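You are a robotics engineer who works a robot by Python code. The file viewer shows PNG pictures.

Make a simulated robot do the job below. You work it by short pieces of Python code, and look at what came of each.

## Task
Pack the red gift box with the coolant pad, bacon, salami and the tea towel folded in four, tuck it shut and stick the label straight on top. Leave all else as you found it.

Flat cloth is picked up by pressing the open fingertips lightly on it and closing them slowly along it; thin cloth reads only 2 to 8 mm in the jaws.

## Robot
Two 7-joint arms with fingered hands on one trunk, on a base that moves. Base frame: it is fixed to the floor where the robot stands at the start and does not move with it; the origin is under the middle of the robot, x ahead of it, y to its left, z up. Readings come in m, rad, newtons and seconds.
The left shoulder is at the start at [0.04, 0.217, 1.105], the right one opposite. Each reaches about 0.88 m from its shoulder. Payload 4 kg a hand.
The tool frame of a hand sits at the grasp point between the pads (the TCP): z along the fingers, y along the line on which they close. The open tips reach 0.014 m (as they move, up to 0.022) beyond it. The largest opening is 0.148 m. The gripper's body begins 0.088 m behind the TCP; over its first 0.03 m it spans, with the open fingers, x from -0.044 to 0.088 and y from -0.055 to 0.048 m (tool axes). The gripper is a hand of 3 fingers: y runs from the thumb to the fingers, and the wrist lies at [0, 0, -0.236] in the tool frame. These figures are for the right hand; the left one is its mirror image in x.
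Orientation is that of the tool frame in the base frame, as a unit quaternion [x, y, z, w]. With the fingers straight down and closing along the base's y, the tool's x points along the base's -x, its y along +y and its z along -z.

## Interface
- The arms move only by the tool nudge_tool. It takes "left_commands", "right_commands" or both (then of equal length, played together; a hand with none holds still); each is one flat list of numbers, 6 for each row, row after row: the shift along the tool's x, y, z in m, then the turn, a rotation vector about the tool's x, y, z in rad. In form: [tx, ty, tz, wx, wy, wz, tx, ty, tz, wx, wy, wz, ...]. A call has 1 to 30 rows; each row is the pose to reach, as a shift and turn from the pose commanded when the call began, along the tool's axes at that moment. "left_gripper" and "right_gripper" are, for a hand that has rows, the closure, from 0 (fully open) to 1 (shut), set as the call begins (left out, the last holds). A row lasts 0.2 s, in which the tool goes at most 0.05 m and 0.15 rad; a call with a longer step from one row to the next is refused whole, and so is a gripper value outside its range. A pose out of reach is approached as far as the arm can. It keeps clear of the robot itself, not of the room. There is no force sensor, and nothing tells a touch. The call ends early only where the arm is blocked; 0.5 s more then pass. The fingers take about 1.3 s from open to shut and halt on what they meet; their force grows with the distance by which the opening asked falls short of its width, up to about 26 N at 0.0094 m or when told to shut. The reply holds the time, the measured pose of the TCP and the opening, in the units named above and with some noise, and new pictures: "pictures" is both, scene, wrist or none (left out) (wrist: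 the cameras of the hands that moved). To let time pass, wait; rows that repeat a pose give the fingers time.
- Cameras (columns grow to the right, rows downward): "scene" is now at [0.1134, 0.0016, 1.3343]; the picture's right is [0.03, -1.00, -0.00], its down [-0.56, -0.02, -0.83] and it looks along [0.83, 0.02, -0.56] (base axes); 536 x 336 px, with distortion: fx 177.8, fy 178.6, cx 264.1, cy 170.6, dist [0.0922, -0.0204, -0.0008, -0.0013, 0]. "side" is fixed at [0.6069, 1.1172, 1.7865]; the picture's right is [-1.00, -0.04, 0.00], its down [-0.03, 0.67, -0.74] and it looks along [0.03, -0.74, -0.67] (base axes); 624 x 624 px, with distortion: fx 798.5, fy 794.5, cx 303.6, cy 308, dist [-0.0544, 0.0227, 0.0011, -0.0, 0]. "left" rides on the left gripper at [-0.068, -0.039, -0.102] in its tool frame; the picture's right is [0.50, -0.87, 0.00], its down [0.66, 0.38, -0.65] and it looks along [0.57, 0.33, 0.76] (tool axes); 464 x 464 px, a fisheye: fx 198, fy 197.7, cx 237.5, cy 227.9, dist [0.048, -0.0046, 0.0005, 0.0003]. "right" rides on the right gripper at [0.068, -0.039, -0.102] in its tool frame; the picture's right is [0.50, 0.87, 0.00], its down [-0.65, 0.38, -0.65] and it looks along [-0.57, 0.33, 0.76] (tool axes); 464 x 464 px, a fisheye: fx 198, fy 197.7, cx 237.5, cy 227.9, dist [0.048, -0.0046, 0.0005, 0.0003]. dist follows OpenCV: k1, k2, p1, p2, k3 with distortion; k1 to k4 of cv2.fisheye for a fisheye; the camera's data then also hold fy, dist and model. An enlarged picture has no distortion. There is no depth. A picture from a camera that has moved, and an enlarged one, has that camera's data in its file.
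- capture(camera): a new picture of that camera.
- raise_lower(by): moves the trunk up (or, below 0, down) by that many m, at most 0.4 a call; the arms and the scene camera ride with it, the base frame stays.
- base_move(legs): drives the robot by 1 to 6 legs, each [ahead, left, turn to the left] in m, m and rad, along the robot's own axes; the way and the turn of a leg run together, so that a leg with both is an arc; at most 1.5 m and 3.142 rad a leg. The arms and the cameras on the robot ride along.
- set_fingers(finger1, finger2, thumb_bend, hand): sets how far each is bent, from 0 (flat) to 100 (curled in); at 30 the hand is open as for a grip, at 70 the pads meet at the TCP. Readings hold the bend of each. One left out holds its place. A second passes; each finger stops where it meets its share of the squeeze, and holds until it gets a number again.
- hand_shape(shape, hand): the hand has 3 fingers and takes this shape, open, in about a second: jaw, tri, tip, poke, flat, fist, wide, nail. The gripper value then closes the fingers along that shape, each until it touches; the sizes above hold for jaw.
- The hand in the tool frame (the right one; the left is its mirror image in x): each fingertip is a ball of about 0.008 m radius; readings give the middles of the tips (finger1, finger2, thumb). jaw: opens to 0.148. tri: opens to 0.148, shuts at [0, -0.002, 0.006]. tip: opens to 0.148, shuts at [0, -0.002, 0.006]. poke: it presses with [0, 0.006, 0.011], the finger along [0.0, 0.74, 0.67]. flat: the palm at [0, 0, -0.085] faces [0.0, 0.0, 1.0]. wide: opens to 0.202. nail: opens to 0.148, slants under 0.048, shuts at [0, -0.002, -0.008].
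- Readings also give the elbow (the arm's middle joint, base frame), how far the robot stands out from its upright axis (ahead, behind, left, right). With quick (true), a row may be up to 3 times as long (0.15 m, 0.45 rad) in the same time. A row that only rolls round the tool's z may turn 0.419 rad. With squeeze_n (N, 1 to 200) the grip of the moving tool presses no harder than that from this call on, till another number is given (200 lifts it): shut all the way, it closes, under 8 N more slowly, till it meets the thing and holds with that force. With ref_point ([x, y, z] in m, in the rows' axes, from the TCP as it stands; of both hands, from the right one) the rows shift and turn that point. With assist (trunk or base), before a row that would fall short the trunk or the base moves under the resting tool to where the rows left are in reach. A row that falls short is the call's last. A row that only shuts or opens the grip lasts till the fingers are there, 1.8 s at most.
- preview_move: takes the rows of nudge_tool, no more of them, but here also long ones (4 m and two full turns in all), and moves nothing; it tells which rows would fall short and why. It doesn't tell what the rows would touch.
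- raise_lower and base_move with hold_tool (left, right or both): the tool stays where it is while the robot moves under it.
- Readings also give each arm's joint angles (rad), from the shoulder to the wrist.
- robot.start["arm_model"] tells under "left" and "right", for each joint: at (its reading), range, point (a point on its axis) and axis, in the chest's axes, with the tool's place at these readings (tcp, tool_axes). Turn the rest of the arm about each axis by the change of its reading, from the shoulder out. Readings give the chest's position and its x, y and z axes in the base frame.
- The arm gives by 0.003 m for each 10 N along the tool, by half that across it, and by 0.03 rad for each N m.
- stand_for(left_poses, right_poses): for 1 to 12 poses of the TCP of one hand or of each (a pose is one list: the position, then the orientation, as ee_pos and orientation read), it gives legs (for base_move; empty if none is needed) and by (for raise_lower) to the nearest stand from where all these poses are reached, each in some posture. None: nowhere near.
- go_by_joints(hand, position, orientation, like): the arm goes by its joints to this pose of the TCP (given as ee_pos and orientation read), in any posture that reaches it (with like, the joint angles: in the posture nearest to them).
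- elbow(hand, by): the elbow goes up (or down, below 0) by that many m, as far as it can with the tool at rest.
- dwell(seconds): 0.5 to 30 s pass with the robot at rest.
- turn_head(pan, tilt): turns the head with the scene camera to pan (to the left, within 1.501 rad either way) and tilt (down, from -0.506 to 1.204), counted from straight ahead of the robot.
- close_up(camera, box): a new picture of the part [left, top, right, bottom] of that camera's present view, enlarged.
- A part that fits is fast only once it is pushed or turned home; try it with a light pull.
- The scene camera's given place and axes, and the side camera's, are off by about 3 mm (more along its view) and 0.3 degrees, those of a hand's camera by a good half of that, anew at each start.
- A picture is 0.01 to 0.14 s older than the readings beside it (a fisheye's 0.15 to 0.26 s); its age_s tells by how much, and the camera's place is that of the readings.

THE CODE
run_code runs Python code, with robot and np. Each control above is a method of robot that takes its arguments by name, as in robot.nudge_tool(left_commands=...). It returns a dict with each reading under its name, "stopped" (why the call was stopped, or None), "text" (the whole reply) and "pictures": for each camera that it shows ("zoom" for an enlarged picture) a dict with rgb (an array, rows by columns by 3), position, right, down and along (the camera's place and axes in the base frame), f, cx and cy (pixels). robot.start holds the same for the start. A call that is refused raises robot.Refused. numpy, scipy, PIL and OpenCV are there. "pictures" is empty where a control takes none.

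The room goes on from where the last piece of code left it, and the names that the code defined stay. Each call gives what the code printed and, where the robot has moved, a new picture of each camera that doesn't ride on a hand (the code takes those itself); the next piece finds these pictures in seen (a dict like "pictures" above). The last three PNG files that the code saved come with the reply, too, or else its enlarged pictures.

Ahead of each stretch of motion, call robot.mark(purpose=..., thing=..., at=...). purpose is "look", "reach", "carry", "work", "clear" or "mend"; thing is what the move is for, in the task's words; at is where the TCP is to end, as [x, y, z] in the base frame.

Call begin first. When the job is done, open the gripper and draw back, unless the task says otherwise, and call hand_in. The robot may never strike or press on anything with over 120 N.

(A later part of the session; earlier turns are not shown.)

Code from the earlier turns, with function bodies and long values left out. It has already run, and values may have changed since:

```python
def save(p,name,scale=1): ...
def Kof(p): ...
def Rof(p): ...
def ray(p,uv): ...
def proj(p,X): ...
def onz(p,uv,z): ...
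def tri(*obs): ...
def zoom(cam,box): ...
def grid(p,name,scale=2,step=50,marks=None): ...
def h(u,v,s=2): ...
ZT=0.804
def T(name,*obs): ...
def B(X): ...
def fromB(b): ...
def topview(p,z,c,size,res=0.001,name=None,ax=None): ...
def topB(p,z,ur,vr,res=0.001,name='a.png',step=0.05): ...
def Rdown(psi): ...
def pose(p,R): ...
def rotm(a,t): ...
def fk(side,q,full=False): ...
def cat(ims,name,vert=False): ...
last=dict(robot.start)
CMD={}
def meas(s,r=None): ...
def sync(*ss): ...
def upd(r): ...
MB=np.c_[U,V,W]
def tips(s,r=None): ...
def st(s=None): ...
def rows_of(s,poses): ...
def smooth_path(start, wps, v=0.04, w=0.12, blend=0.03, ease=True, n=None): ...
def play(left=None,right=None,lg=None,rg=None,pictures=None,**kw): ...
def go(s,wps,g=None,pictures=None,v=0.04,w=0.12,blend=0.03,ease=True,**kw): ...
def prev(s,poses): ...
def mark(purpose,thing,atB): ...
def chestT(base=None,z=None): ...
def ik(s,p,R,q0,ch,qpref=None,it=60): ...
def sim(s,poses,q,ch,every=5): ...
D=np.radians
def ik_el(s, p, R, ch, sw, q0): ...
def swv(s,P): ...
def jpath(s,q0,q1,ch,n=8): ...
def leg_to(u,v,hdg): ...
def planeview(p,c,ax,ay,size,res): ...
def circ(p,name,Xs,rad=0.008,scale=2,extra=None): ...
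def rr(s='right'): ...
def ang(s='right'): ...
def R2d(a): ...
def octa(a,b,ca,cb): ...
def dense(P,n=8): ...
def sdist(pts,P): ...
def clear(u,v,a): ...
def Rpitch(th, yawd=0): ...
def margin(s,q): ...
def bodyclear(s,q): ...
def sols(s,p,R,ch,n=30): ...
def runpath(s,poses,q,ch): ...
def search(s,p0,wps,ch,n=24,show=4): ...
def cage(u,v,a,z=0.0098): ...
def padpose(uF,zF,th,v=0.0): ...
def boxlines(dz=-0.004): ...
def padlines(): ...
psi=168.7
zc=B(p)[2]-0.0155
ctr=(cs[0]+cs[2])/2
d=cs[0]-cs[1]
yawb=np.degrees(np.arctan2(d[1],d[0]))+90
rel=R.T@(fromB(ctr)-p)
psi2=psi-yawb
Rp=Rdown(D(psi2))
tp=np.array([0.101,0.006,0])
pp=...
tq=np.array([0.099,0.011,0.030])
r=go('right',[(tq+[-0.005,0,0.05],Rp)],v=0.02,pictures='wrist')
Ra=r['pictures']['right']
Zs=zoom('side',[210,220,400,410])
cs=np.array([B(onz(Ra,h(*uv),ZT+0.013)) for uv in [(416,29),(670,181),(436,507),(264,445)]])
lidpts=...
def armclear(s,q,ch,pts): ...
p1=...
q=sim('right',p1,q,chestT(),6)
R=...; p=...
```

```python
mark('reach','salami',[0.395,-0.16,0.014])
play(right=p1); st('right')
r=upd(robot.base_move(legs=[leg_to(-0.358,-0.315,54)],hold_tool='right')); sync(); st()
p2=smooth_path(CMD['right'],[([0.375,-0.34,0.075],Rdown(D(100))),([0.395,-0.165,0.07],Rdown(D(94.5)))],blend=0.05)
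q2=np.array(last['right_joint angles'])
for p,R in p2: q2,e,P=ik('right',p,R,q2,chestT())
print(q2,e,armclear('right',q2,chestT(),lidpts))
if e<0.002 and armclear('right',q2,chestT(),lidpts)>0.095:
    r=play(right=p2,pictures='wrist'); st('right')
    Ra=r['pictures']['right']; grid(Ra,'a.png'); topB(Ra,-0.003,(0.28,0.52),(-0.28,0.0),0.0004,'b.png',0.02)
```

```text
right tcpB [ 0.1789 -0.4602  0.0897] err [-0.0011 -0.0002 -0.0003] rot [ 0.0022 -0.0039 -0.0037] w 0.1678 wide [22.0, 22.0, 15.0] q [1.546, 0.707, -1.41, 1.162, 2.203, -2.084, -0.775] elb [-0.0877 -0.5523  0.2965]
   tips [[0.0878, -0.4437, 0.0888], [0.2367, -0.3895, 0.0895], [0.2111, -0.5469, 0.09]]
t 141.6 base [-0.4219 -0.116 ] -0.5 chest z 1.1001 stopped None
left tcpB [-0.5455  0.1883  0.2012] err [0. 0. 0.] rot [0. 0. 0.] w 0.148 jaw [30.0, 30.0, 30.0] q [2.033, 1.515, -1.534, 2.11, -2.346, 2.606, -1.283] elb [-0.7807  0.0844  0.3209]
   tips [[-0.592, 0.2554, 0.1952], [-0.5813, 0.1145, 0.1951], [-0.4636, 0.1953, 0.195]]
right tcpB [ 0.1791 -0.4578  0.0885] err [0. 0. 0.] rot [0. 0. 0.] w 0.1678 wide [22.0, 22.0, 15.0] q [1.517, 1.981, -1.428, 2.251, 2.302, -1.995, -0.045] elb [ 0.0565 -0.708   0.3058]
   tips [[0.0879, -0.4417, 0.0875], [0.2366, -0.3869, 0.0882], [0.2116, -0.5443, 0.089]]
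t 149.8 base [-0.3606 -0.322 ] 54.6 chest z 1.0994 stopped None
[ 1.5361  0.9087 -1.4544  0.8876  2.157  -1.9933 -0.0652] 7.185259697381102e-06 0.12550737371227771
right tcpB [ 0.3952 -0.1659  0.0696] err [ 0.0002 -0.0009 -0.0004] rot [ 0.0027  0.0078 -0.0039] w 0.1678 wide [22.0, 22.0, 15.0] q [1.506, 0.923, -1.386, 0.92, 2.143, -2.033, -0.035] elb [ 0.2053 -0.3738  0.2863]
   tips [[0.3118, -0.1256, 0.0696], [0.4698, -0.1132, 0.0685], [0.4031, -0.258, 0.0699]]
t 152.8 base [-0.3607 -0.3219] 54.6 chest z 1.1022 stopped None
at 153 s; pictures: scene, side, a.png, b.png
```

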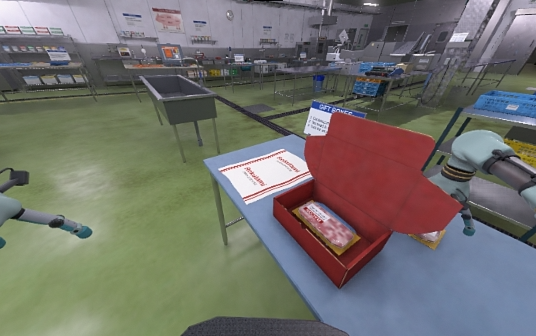

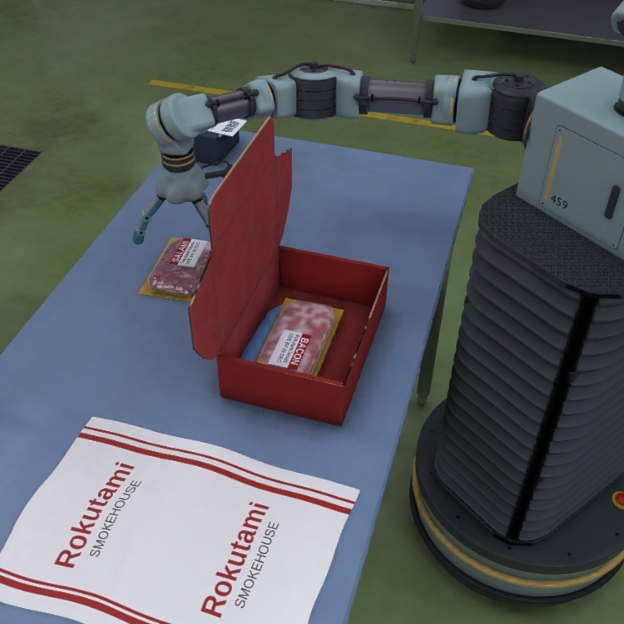

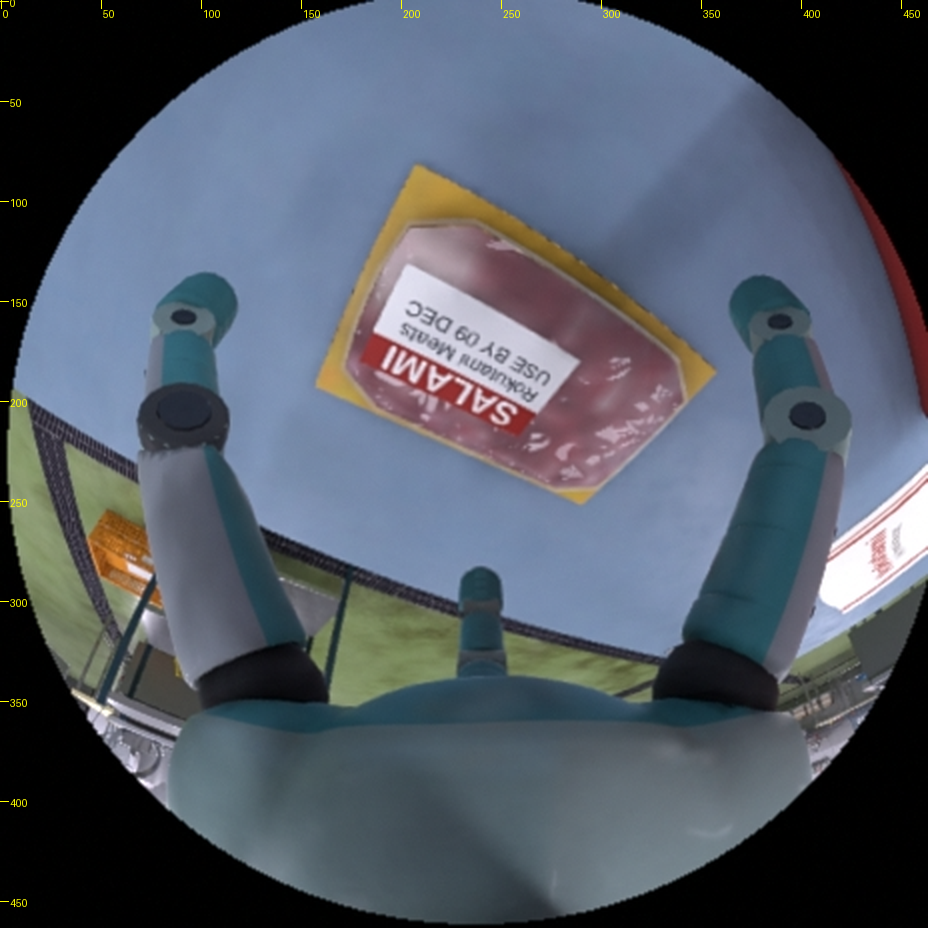

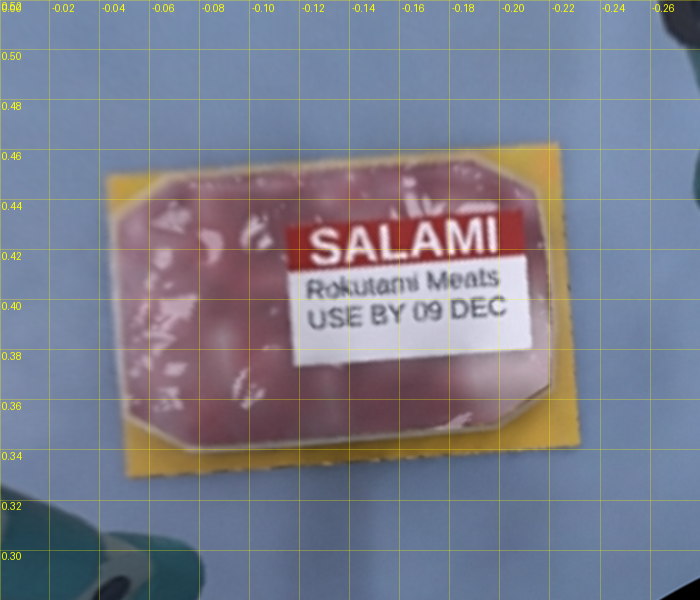

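```python
ps=np.array([0.3969,-0.1574,0]); Rs=Rdown(D(94.1))
mark('reach','salami',ps+[0,0,0.014])
go('right',[(ps+[0,0,0.0135],Rs)],v=0.022); st('right')
play(right=[CMD['right']],rg=1.0); st('right'); print(rr(),ang())
Ra=robot.capture(camera='right')['pictures']['right']; circ(Ra,'a.png',[fromB(t) for t in tips('right')],scale=2)
Zs=zoom('side',[125,200,235,310]); circ(Zs,'b.png',[fromB(t) for t in tips('right')],scale=1.5)
```

```text
right tcpB [ 0.3984 -0.1575  0.0149] err [ 0.0015 -0.0001  0.0014] rot [-0.0038  0.0024 -0.0049] w 0.1678 wide [22.0, 22.0, 15.0] q [1.419, 0.89, -1.415, 0.86, 2.066, -1.855, -0.143] elb [ 0.2021 -0.3623  0.267 ]
   tips [[0.3153, -0.1167, 0.0148], [0.4734, -0.1052, 0.0145], [0.4058, -0.2496, 0.0146]]
t 154.4 base [-0.3607 -0.3219] 54.6 chest z 1.1024 stopped None
right tcpB [ 0.3981 -0.1573  0.015 ] err [0.0012 0.0001 0.0015] rot [ 0.      0.     -0.0049] w 0.135 wide [34.0, 34.0, 33.0] q [1.419, 0.888, -1.417, 0.859, 2.066, -1.859, -0.14] elb [ 0.2051 -0.3646  0.2686]
   tips [[0.3308, -0.1267, 0.0098], [0.4596, -0.1159, 0.0085], [0.404, -0.2323, 0.0091]]
t 157.3 base [-0.3606 -0.322 ] 54.6 chest z 1.1024 stopped None
[0.0738 0.0742 0.0752] (array([ 28.8, 150.4, -90.2]), array([0.0052, 0.0065, 0.0059]))
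at 157 s; pictures: scene, side, a.png, b.png
```

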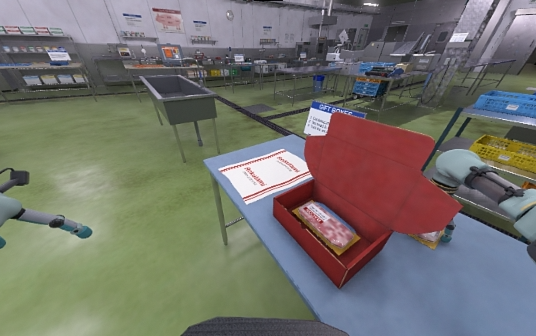

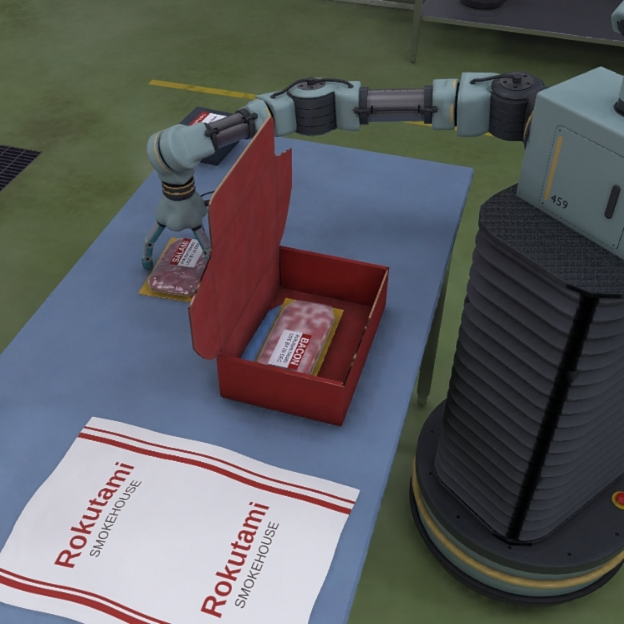

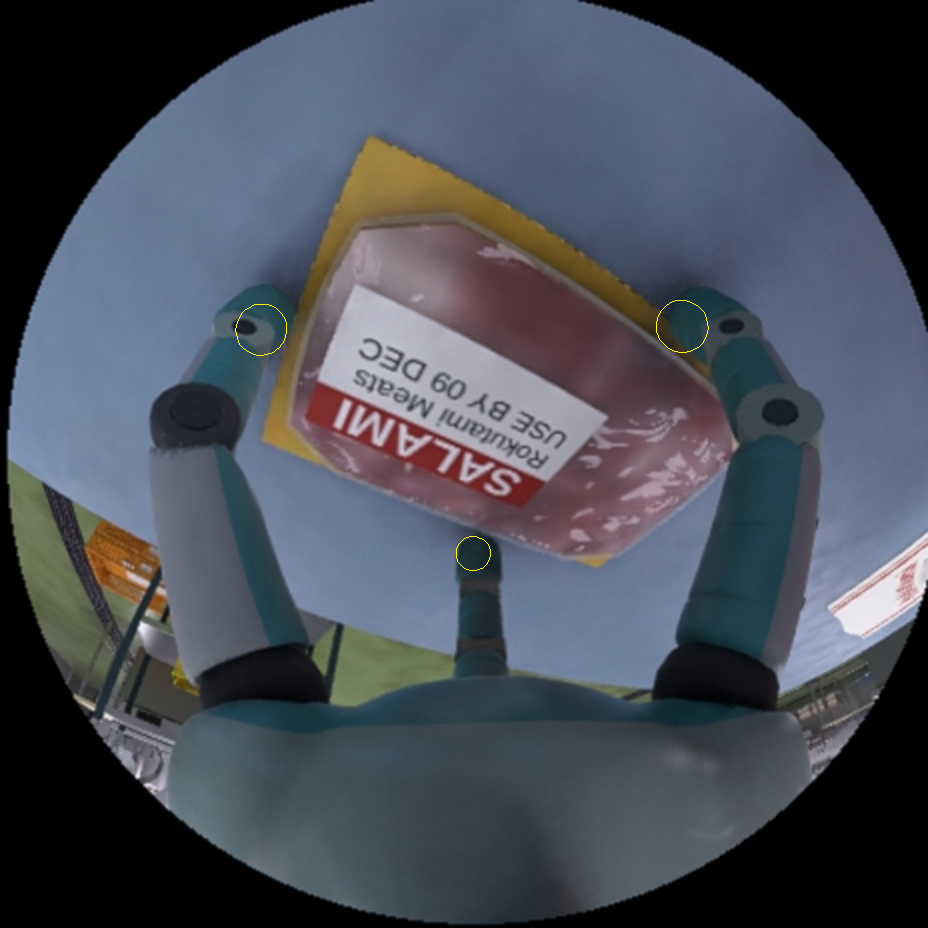

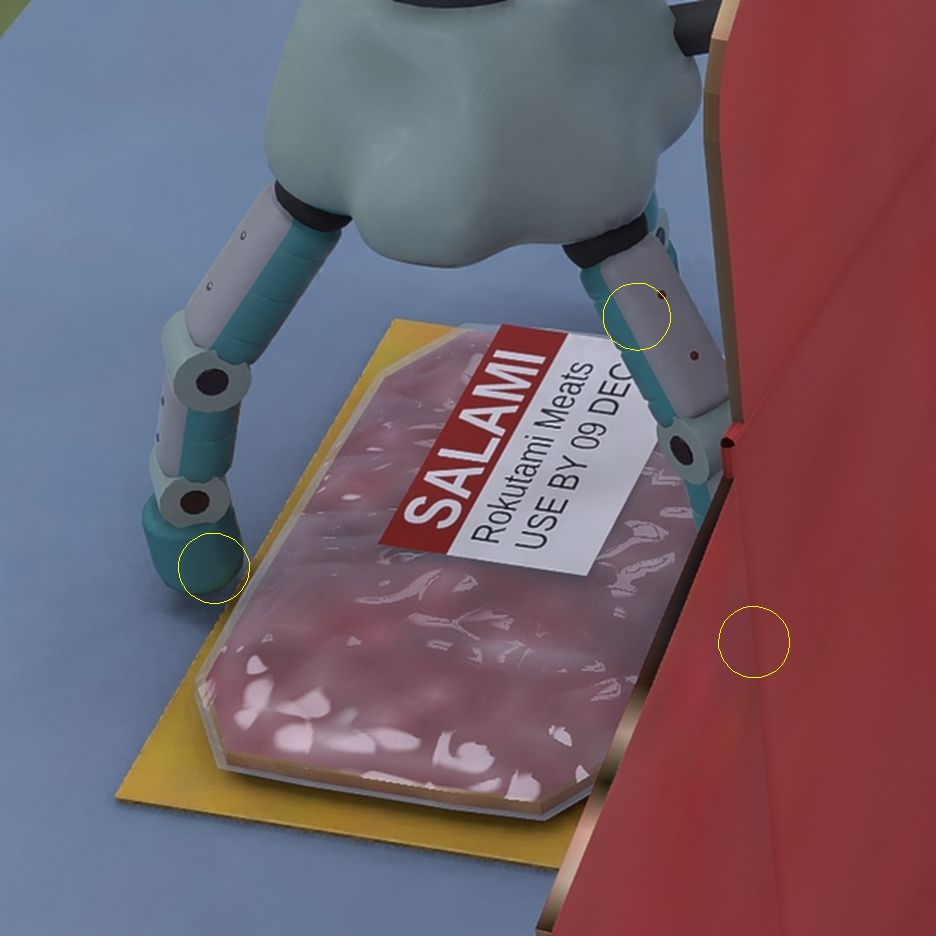

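```python
mark('carry','salami',[0.118,-0.012,0.055])
go('right',[(ps+[0,0,0.045],Rs)],v=0.01); st('right'); print(rr(),ang())
Rb=robot.capture(camera='right')['pictures']['right']; circ(Rb,'a.png',[fromB(t) for t in tips('right')],scale=2)
Zs=zoom('side',[125,200,235,310]); circ(Zs,'b.png',[fromB(t) for t in tips('right')],scale=1.5)
```

```text
right tcpB [ 0.3968 -0.1565  0.0438] err [-0.0001  0.0009 -0.0012] rot [-0.002   0.0002 -0.003 ] w 0.135 wide [34.0, 34.0, 33.0] q [1.475, 0.901, -1.415, 0.888, 2.107, -1.937, -0.084] elb [ 0.2065 -0.3666  0.2803]
   tips [[0.3304, -0.1244, 0.0378], [0.4589, -0.1152, 0.0378], [0.4026, -0.2314, 0.0378]]
t 159.1 base [-0.3607 -0.3219] 54.6 chest z 1.1023 stopped None
[0.0737 0.0745 0.0752] (array([ 30. , 150.7, -90.2]), array([0.0061, 0.0061, 0.0059]))
at 159 s; pictures: scene, side, a.png, b.png
```

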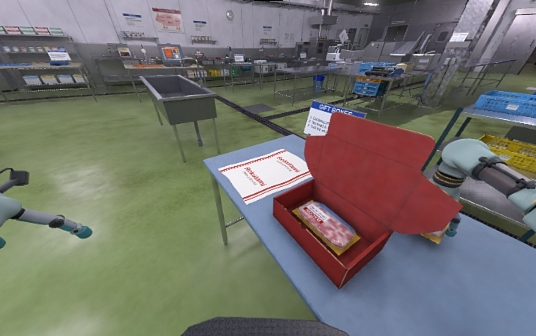

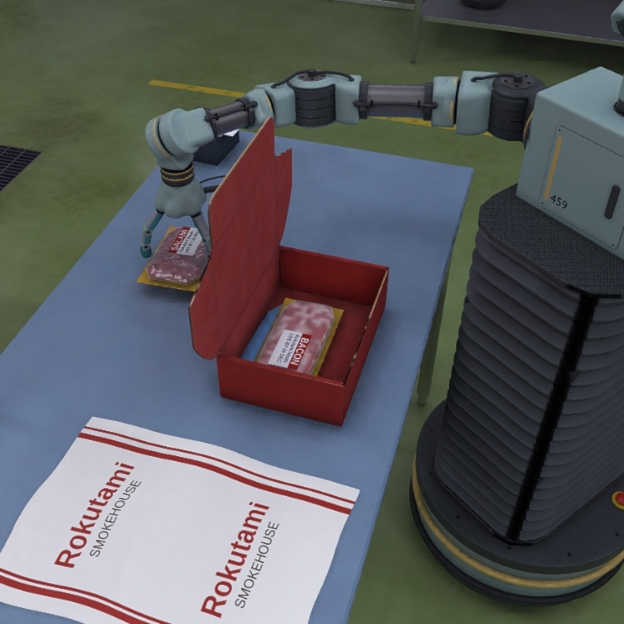

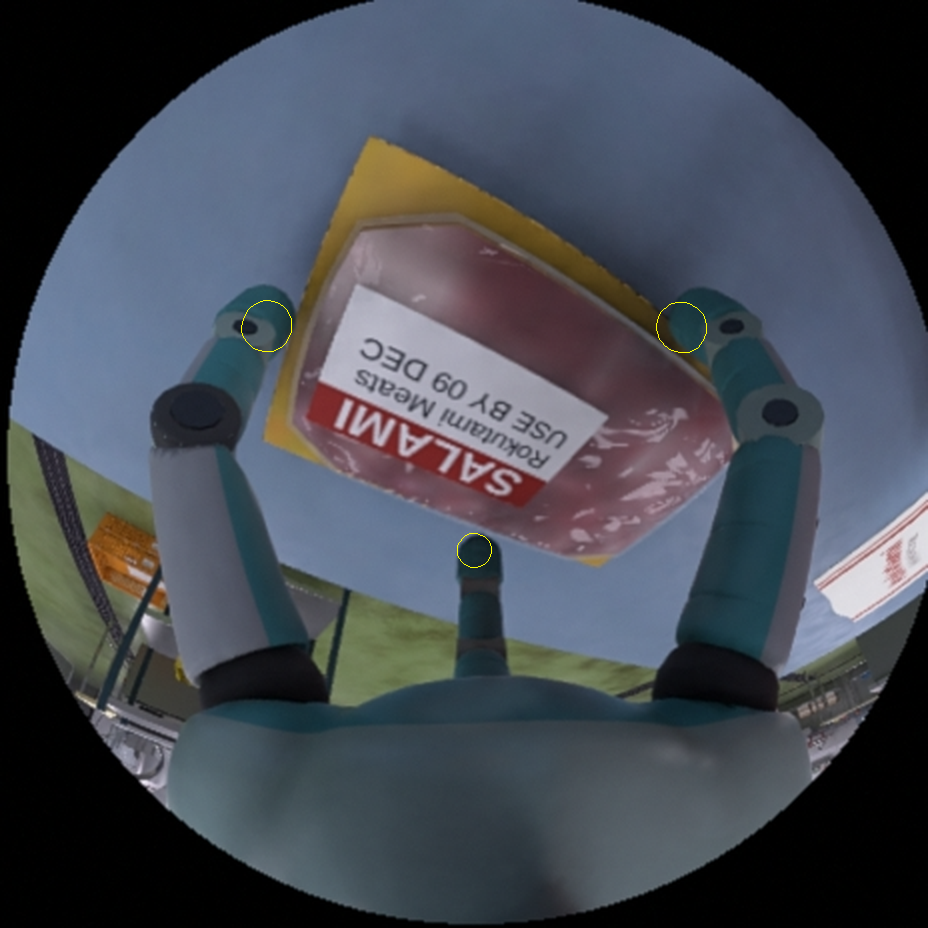

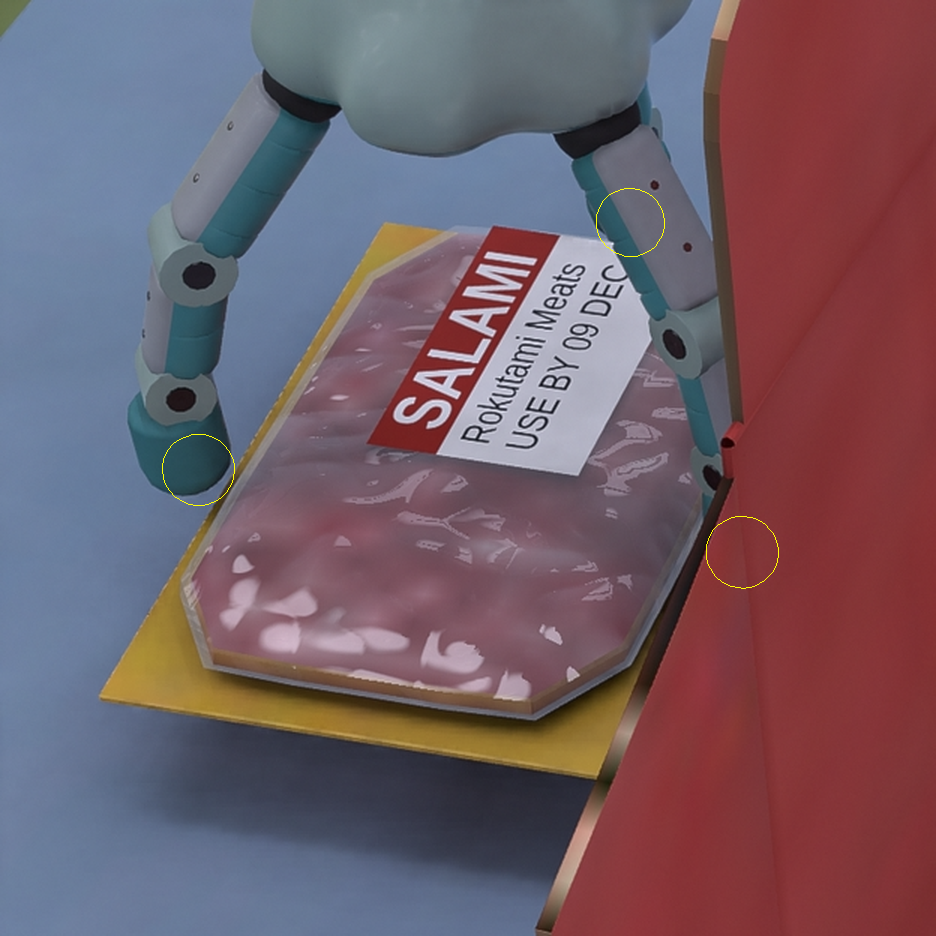

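```python
p1=smooth_path(CMD['right'],[([0.39,-0.20,0.075],Rs),([0.36,-0.385,0.10],Rdown(D(92))),([0.17,-0.43,0.135],Rdown(D(90)))],v=0.04,blend=0.05)
q=sim('right',p1,last['right_joint angles'],chestT(),5)
play(right=p1); st('right'); print(rr())
r=upd(robot.base_move(legs=[leg_to(-0.40,-0.07,0)],hold_tool='right')); sync(); st(); print(rr())
Rb=robot.capture(camera='right')['pictures']['right']; grid(Rb,'a.png',1.5)
```

```text
0 [ 0.395 -0.168  0.052] [ 1.48  0.93 -1.42  0.92  2.12 -1.95 -0.07] err 0.000 elb [ 0.21 -0.37  0.28]
5 [ 0.369 -0.328  0.092] [ 1.53  1.39 -1.43  1.4   2.24 -2.06  0.04] err 0.000 elb [ 0.19 -0.54  0.3 ]
10 [ 0.243 -0.413  0.122] [ 1.56  1.76 -1.37  2.    2.42 -2.18  0.37] err 0.000 elb [ 0.11 -0.66  0.31]
13 [ 0.17  -0.43   0.135] [ 1.54  1.89 -1.27  2.27  2.54 -2.21  0.56] err 0.000 elb [ 0.08 -0.69  0.31]
right tcpB [ 0.1703 -0.4306  0.1344] err [ 0.0003 -0.0006 -0.0006] rot [-0.0077  0.003  -0.0061] w 0.1347 wide [34.0, 34.0, 33.0] q [1.585, 1.89, -1.293, 2.267, 2.562, -2.241, 0.572] elb [ 0.0809 -0.6941  0.3041]
   tips [[0.1063, -0.394, 0.1288], [0.2351, -0.3936, 0.1284], [0.1708, -0.5044, 0.1248]]
t 162.4 base [-0.3607 -0.3219] 54.6 chest z 1.1018 stopped None
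[0.0737 0.0745 0.0739]
left tcpB [-0.0824  0.3766  0.2007] err [0. 0. 0.] rot [0. 0. 0.] w 0.148 jaw [30.0, 30.0, 30.0] q [2.032, 1.524, -1.532, 2.121, -2.34, 2.601, -1.276] elb [-0.3027  0.5114  0.3202]
   tips [[-0.0534, 0.453, 0.1946], [-0.1635, 0.3644, 0.1946], [-0.0303, 0.3131, 0.1946]]
right tcpB [ 0.1688 -0.439   0.136 ] err [0. 0. 0.] rot [0. 0. 0.] w 0.1343 wide [34.0, 34.0, 34.0] q [1.518, 0.803, -1.208, 1.306, 2.351, -2.393, -0.188] elb [-0.0864 -0.5327  0.2935]
   tips [[0.1055, -0.4012, 0.1301], [0.2331, -0.4025, 0.1297], [0.1671, -0.5121, 0.1295]]
t 170.6 base [-0.3956 -0.0712] -1.0 chest z 1.1018 stopped None
[0.0737 0.074  0.0731]
at 171 s; pictures: scene, side, a.png
```

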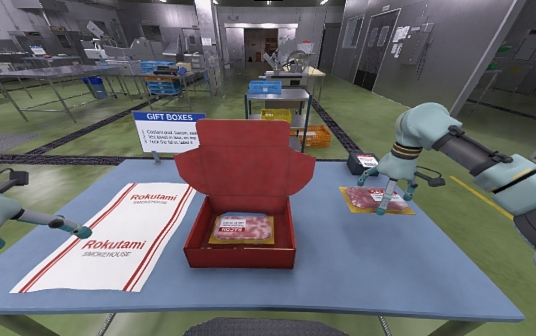

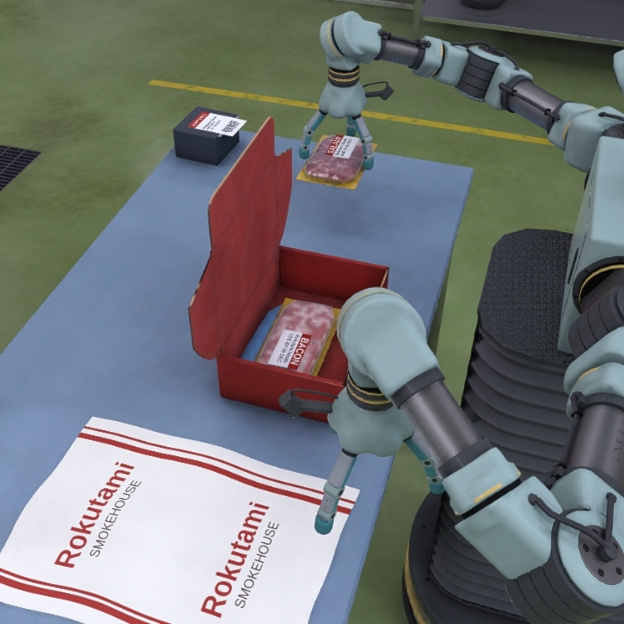

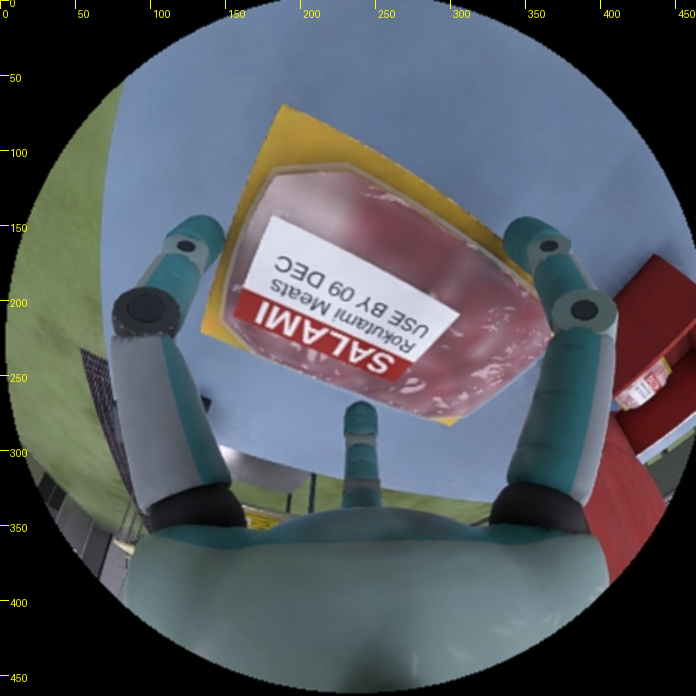

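```python
Rs=Rdown(D(90)); ts=np.array([0.115,-0.013,0])
pp=smooth_path(CMD['right'],[([0.095,-0.33,0.15],Rs),([0.105,-0.03,0.15],Rs),(ts+[0,0,0.11],Rs),(ts+[0,0,0.075],Rs)],v=0.035,blend=0.035)
play(right=pp); st('right')
go('right',[(ts+[0,0,0.058],Rs)],v=0.007); st('right')
Rb=robot.capture(camera='right')['pictures']['right']; circ(Rb,'a.png',[],extra=boxlines(),scale=1.5)
Zs=zoom('side',[210,220,400,410]); grid(Zs,'b.png',1.5)
```

```text
right tcpB [ 0.1161 -0.0142  0.0744] err [ 0.0011 -0.0012 -0.0006] rot [ 0.0003  0.002  -0.0021] w 0.1338 wide [34.0, 34.0, 34.0] q [1.52, 0.038, -1.44, 1.365, 2.197, -2.077, 0.438] elb [ 0.0074 -0.2711  0.2834]
   tips [[0.0522, 0.0226, 0.0684], [0.1798, 0.0234, 0.0683], [0.1155, -0.0873, 0.0679]]
t 175.3 base [-0.3956 -0.0713] -1.0 chest z 1.1008 stopped None
right tcpB [ 0.1155 -0.0139  0.0573] err [ 0.0005 -0.0009 -0.0007] rot [ 0.0005  0.004  -0.0021] w 0.1338 wide [34.0, 34.0, 34.0] q [1.487, 0.04, -1.443, 1.37, 2.155, -2.058, 0.424] elb [ 0.0096 -0.275   0.2699]
   tips [[0.0516, 0.0228, 0.0514], [0.1792, 0.0236, 0.051], [0.1149, -0.087, 0.0508]]
t 176.6 base [-0.3956 -0.0713] -1.0 chest z 1.1008 stopped None
at 177 s; pictures: scene, side, a.png, b.png
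```

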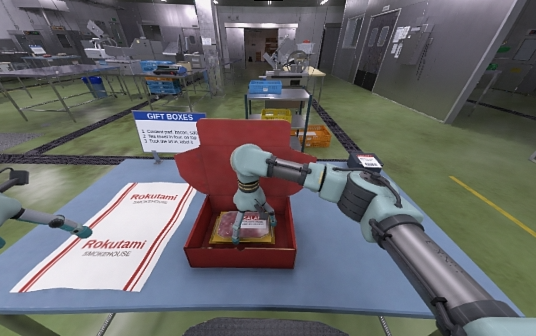

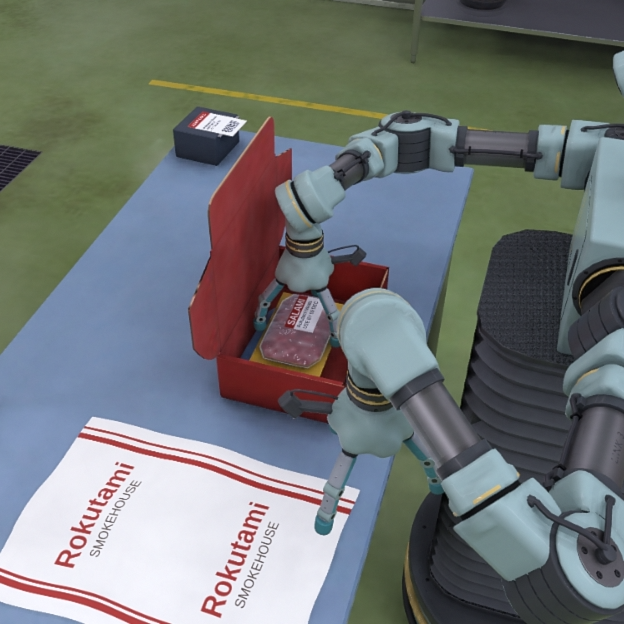

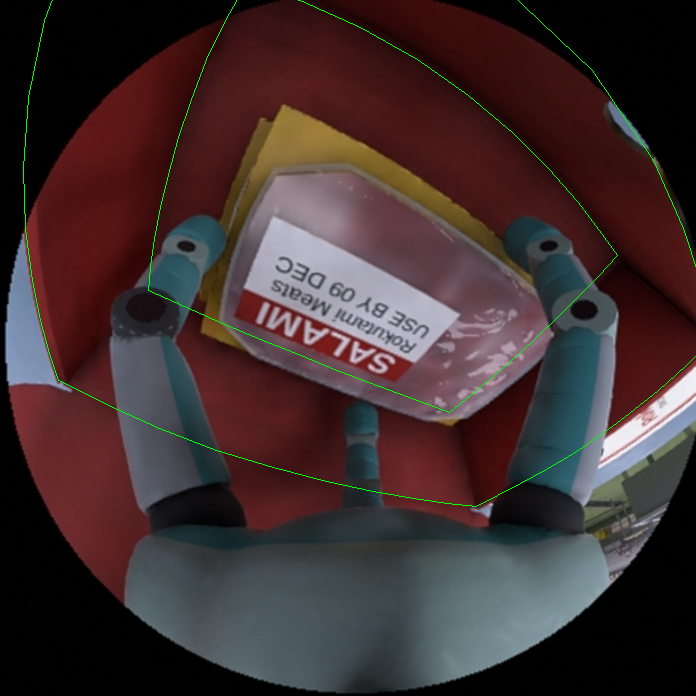

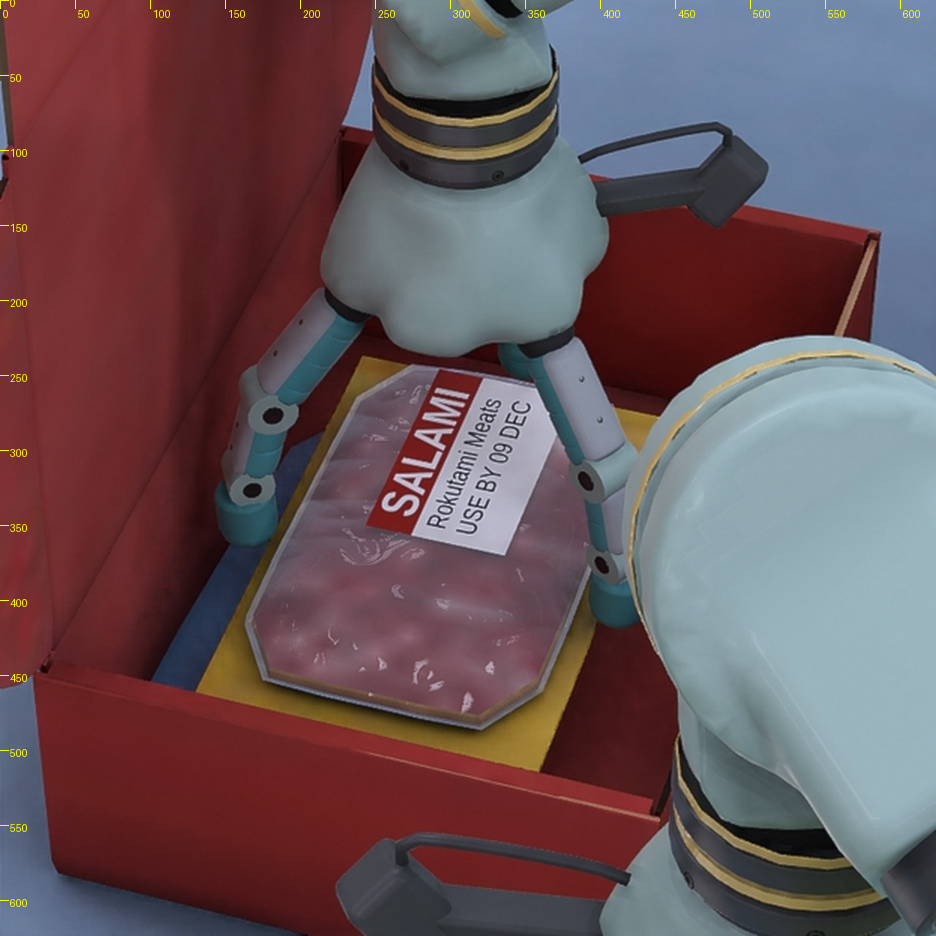

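```python
play(right=[(fromB(ts+[0,0,0.0545]),Rs)]*2); st('right')
mark('clear','salami',[0.07,-0.02,0.15])
play(right=[(fromB(ts+[-0.001,0,0.0545]),Rs)]*2,rg=0.25); print(rr())
r=go('right',[(ts+[-0.003,0,0.11],Rs),([0.07,-0.02,0.16],Rdown(D(105)))],v=0.025,pictures='wrist'); st('right')
Rb=r['pictures']['right']; circ(Rb,'a.png',[],extra=boxlines(),scale=2)
Zs=zoom('side',[210,220,400,410]); grid(Zs,'b.png',1.5)
ZT1=zoom('scene',[0,170,210,305]); grid(ZT1,'c.png')
```

```text
right tcpB [ 0.1141 -0.014   0.0545] err [-0.0009 -0.001   0.    ] rot [ 0.0003  0.002  -0.0021] w 0.1338 wide [34.0, 34.0, 34.0] q [1.478, 0.04, -1.445, 1.368, 2.147, -2.054, 0.421] elb [ 0.0047 -0.2754  0.2677]
   tips [[0.0503, 0.0228, 0.0485], [0.1779, 0.0236, 0.0484], [0.1136, -0.0871, 0.048]]
t 177.6 base [-0.3956 -0.0713] -1.0 chest z 1.1008 stopped None
[0.0823 0.084  0.0829]
right tcpB [ 0.0706 -0.0228  0.1603] err [ 0.0006 -0.0028  0.0003] rot [0.     0.     0.0031] w 0.1475 wide [29.0, 29.0, 31.0] q [1.681, 0.087, -1.405, 1.546, 2.431, -2.169, 0.389] elb [ 0.0055 -0.2937  0.3433]
   tips [[-0.0099, -0.0013, 0.1546], [0.1297, 0.0363, 0.1551], [0.0923, -0.1029, 0.156]]
t 180.5 base [-0.3956 -0.0713] -1.0 chest z 1.1034 stopped None
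at 180 s; pictures: scene, side, a.png, b.png, c.png
```

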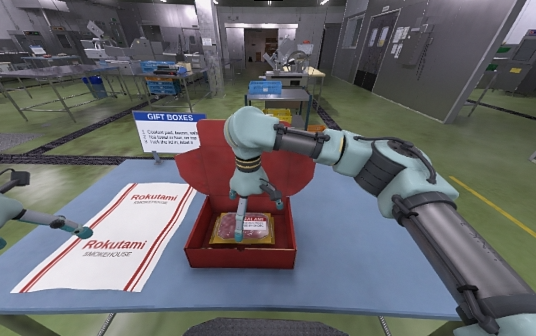

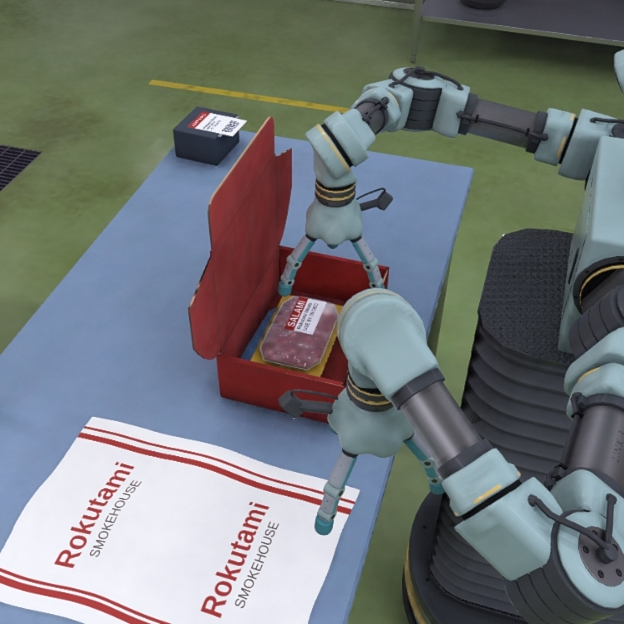

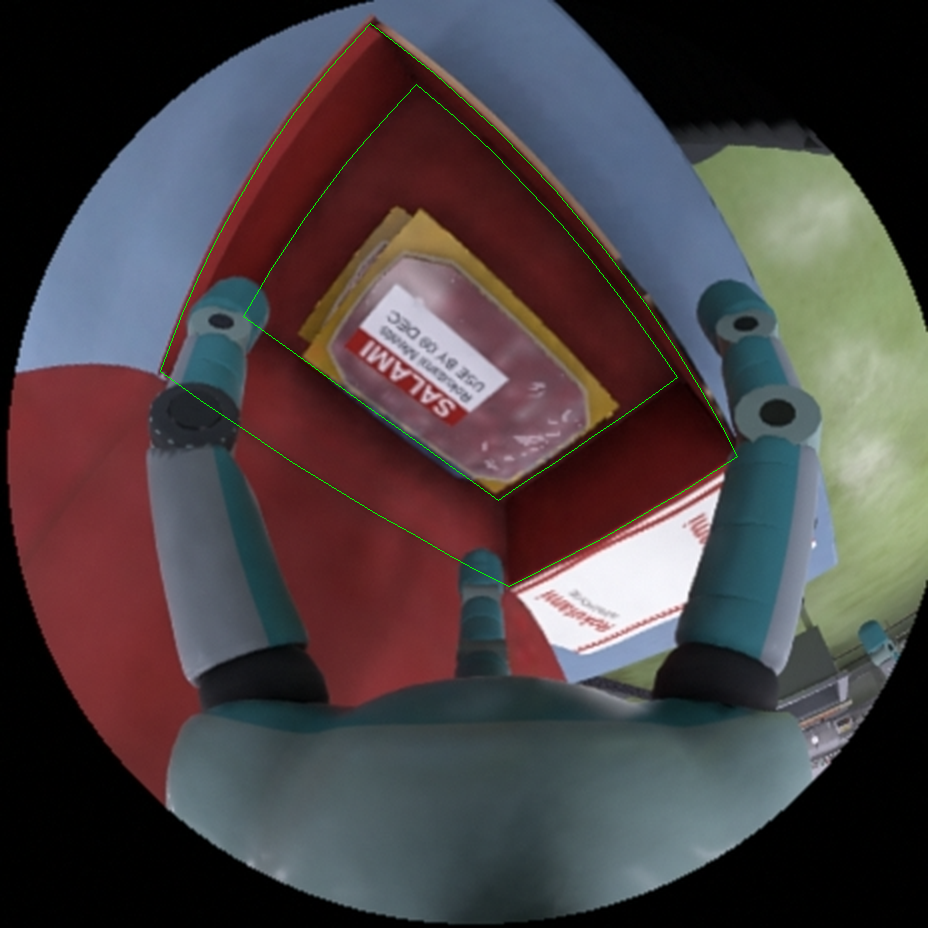

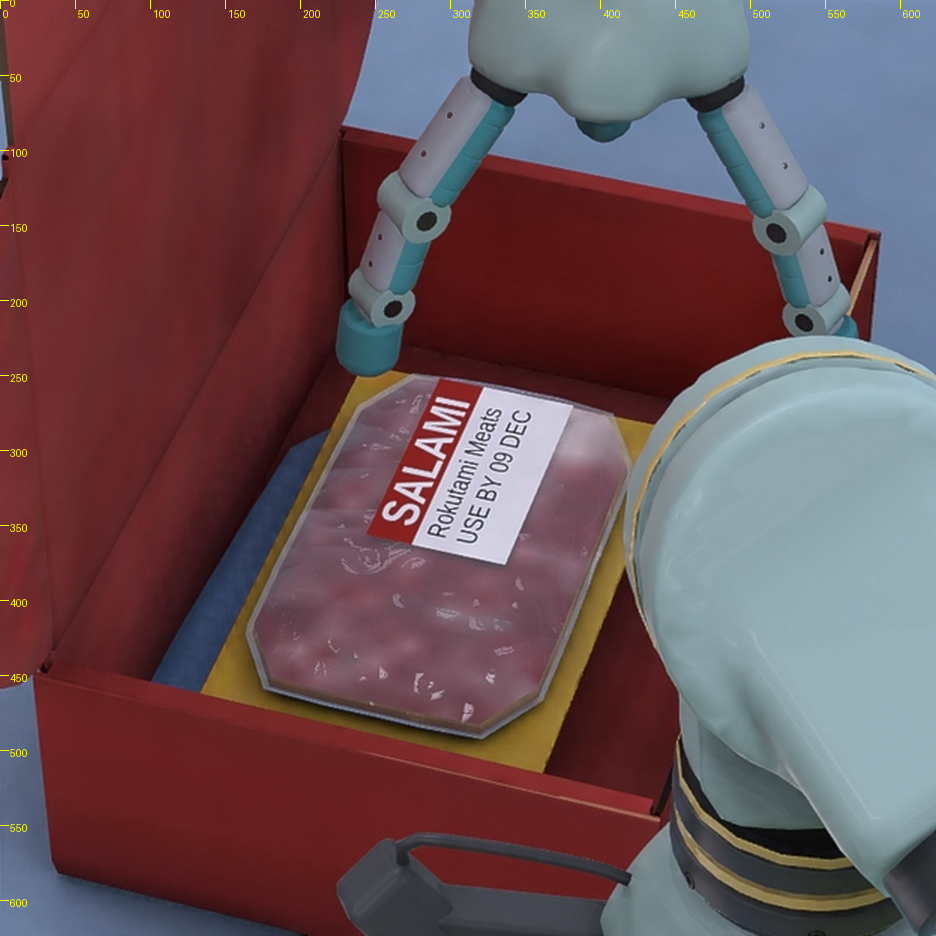

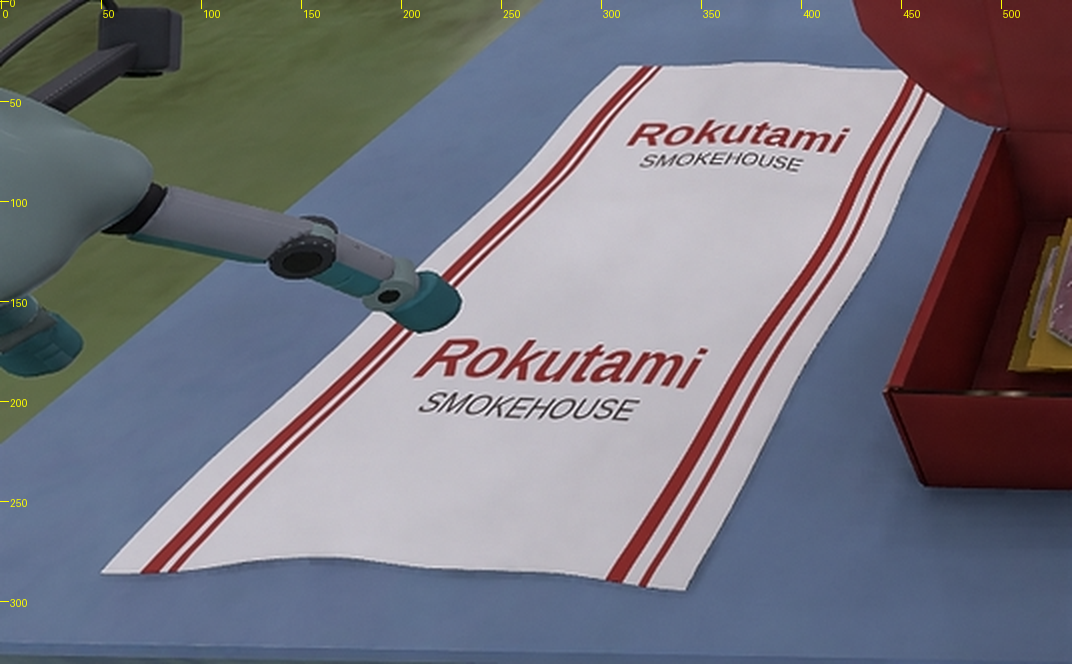

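```python
ZS2=zoom('side',[170,100,410,440]); ZC2=zoom('scene',[165,105,325,275])
grid(ZS2,'a.png'); grid(ZC2,'b.png',2.5)
cat([topB(ZT1,-0.002,(-0.1,0.45),(0.2,0.65),0.0008,None,0.05),topB(zoom('side',[0,400,380,624]),-0.002,(-0.1,0.45),(0.2,0.65),0.0008,None,0.05)],'c.png')
```

```text
at 180 s; pictures: a.png, b.png, c.png
```

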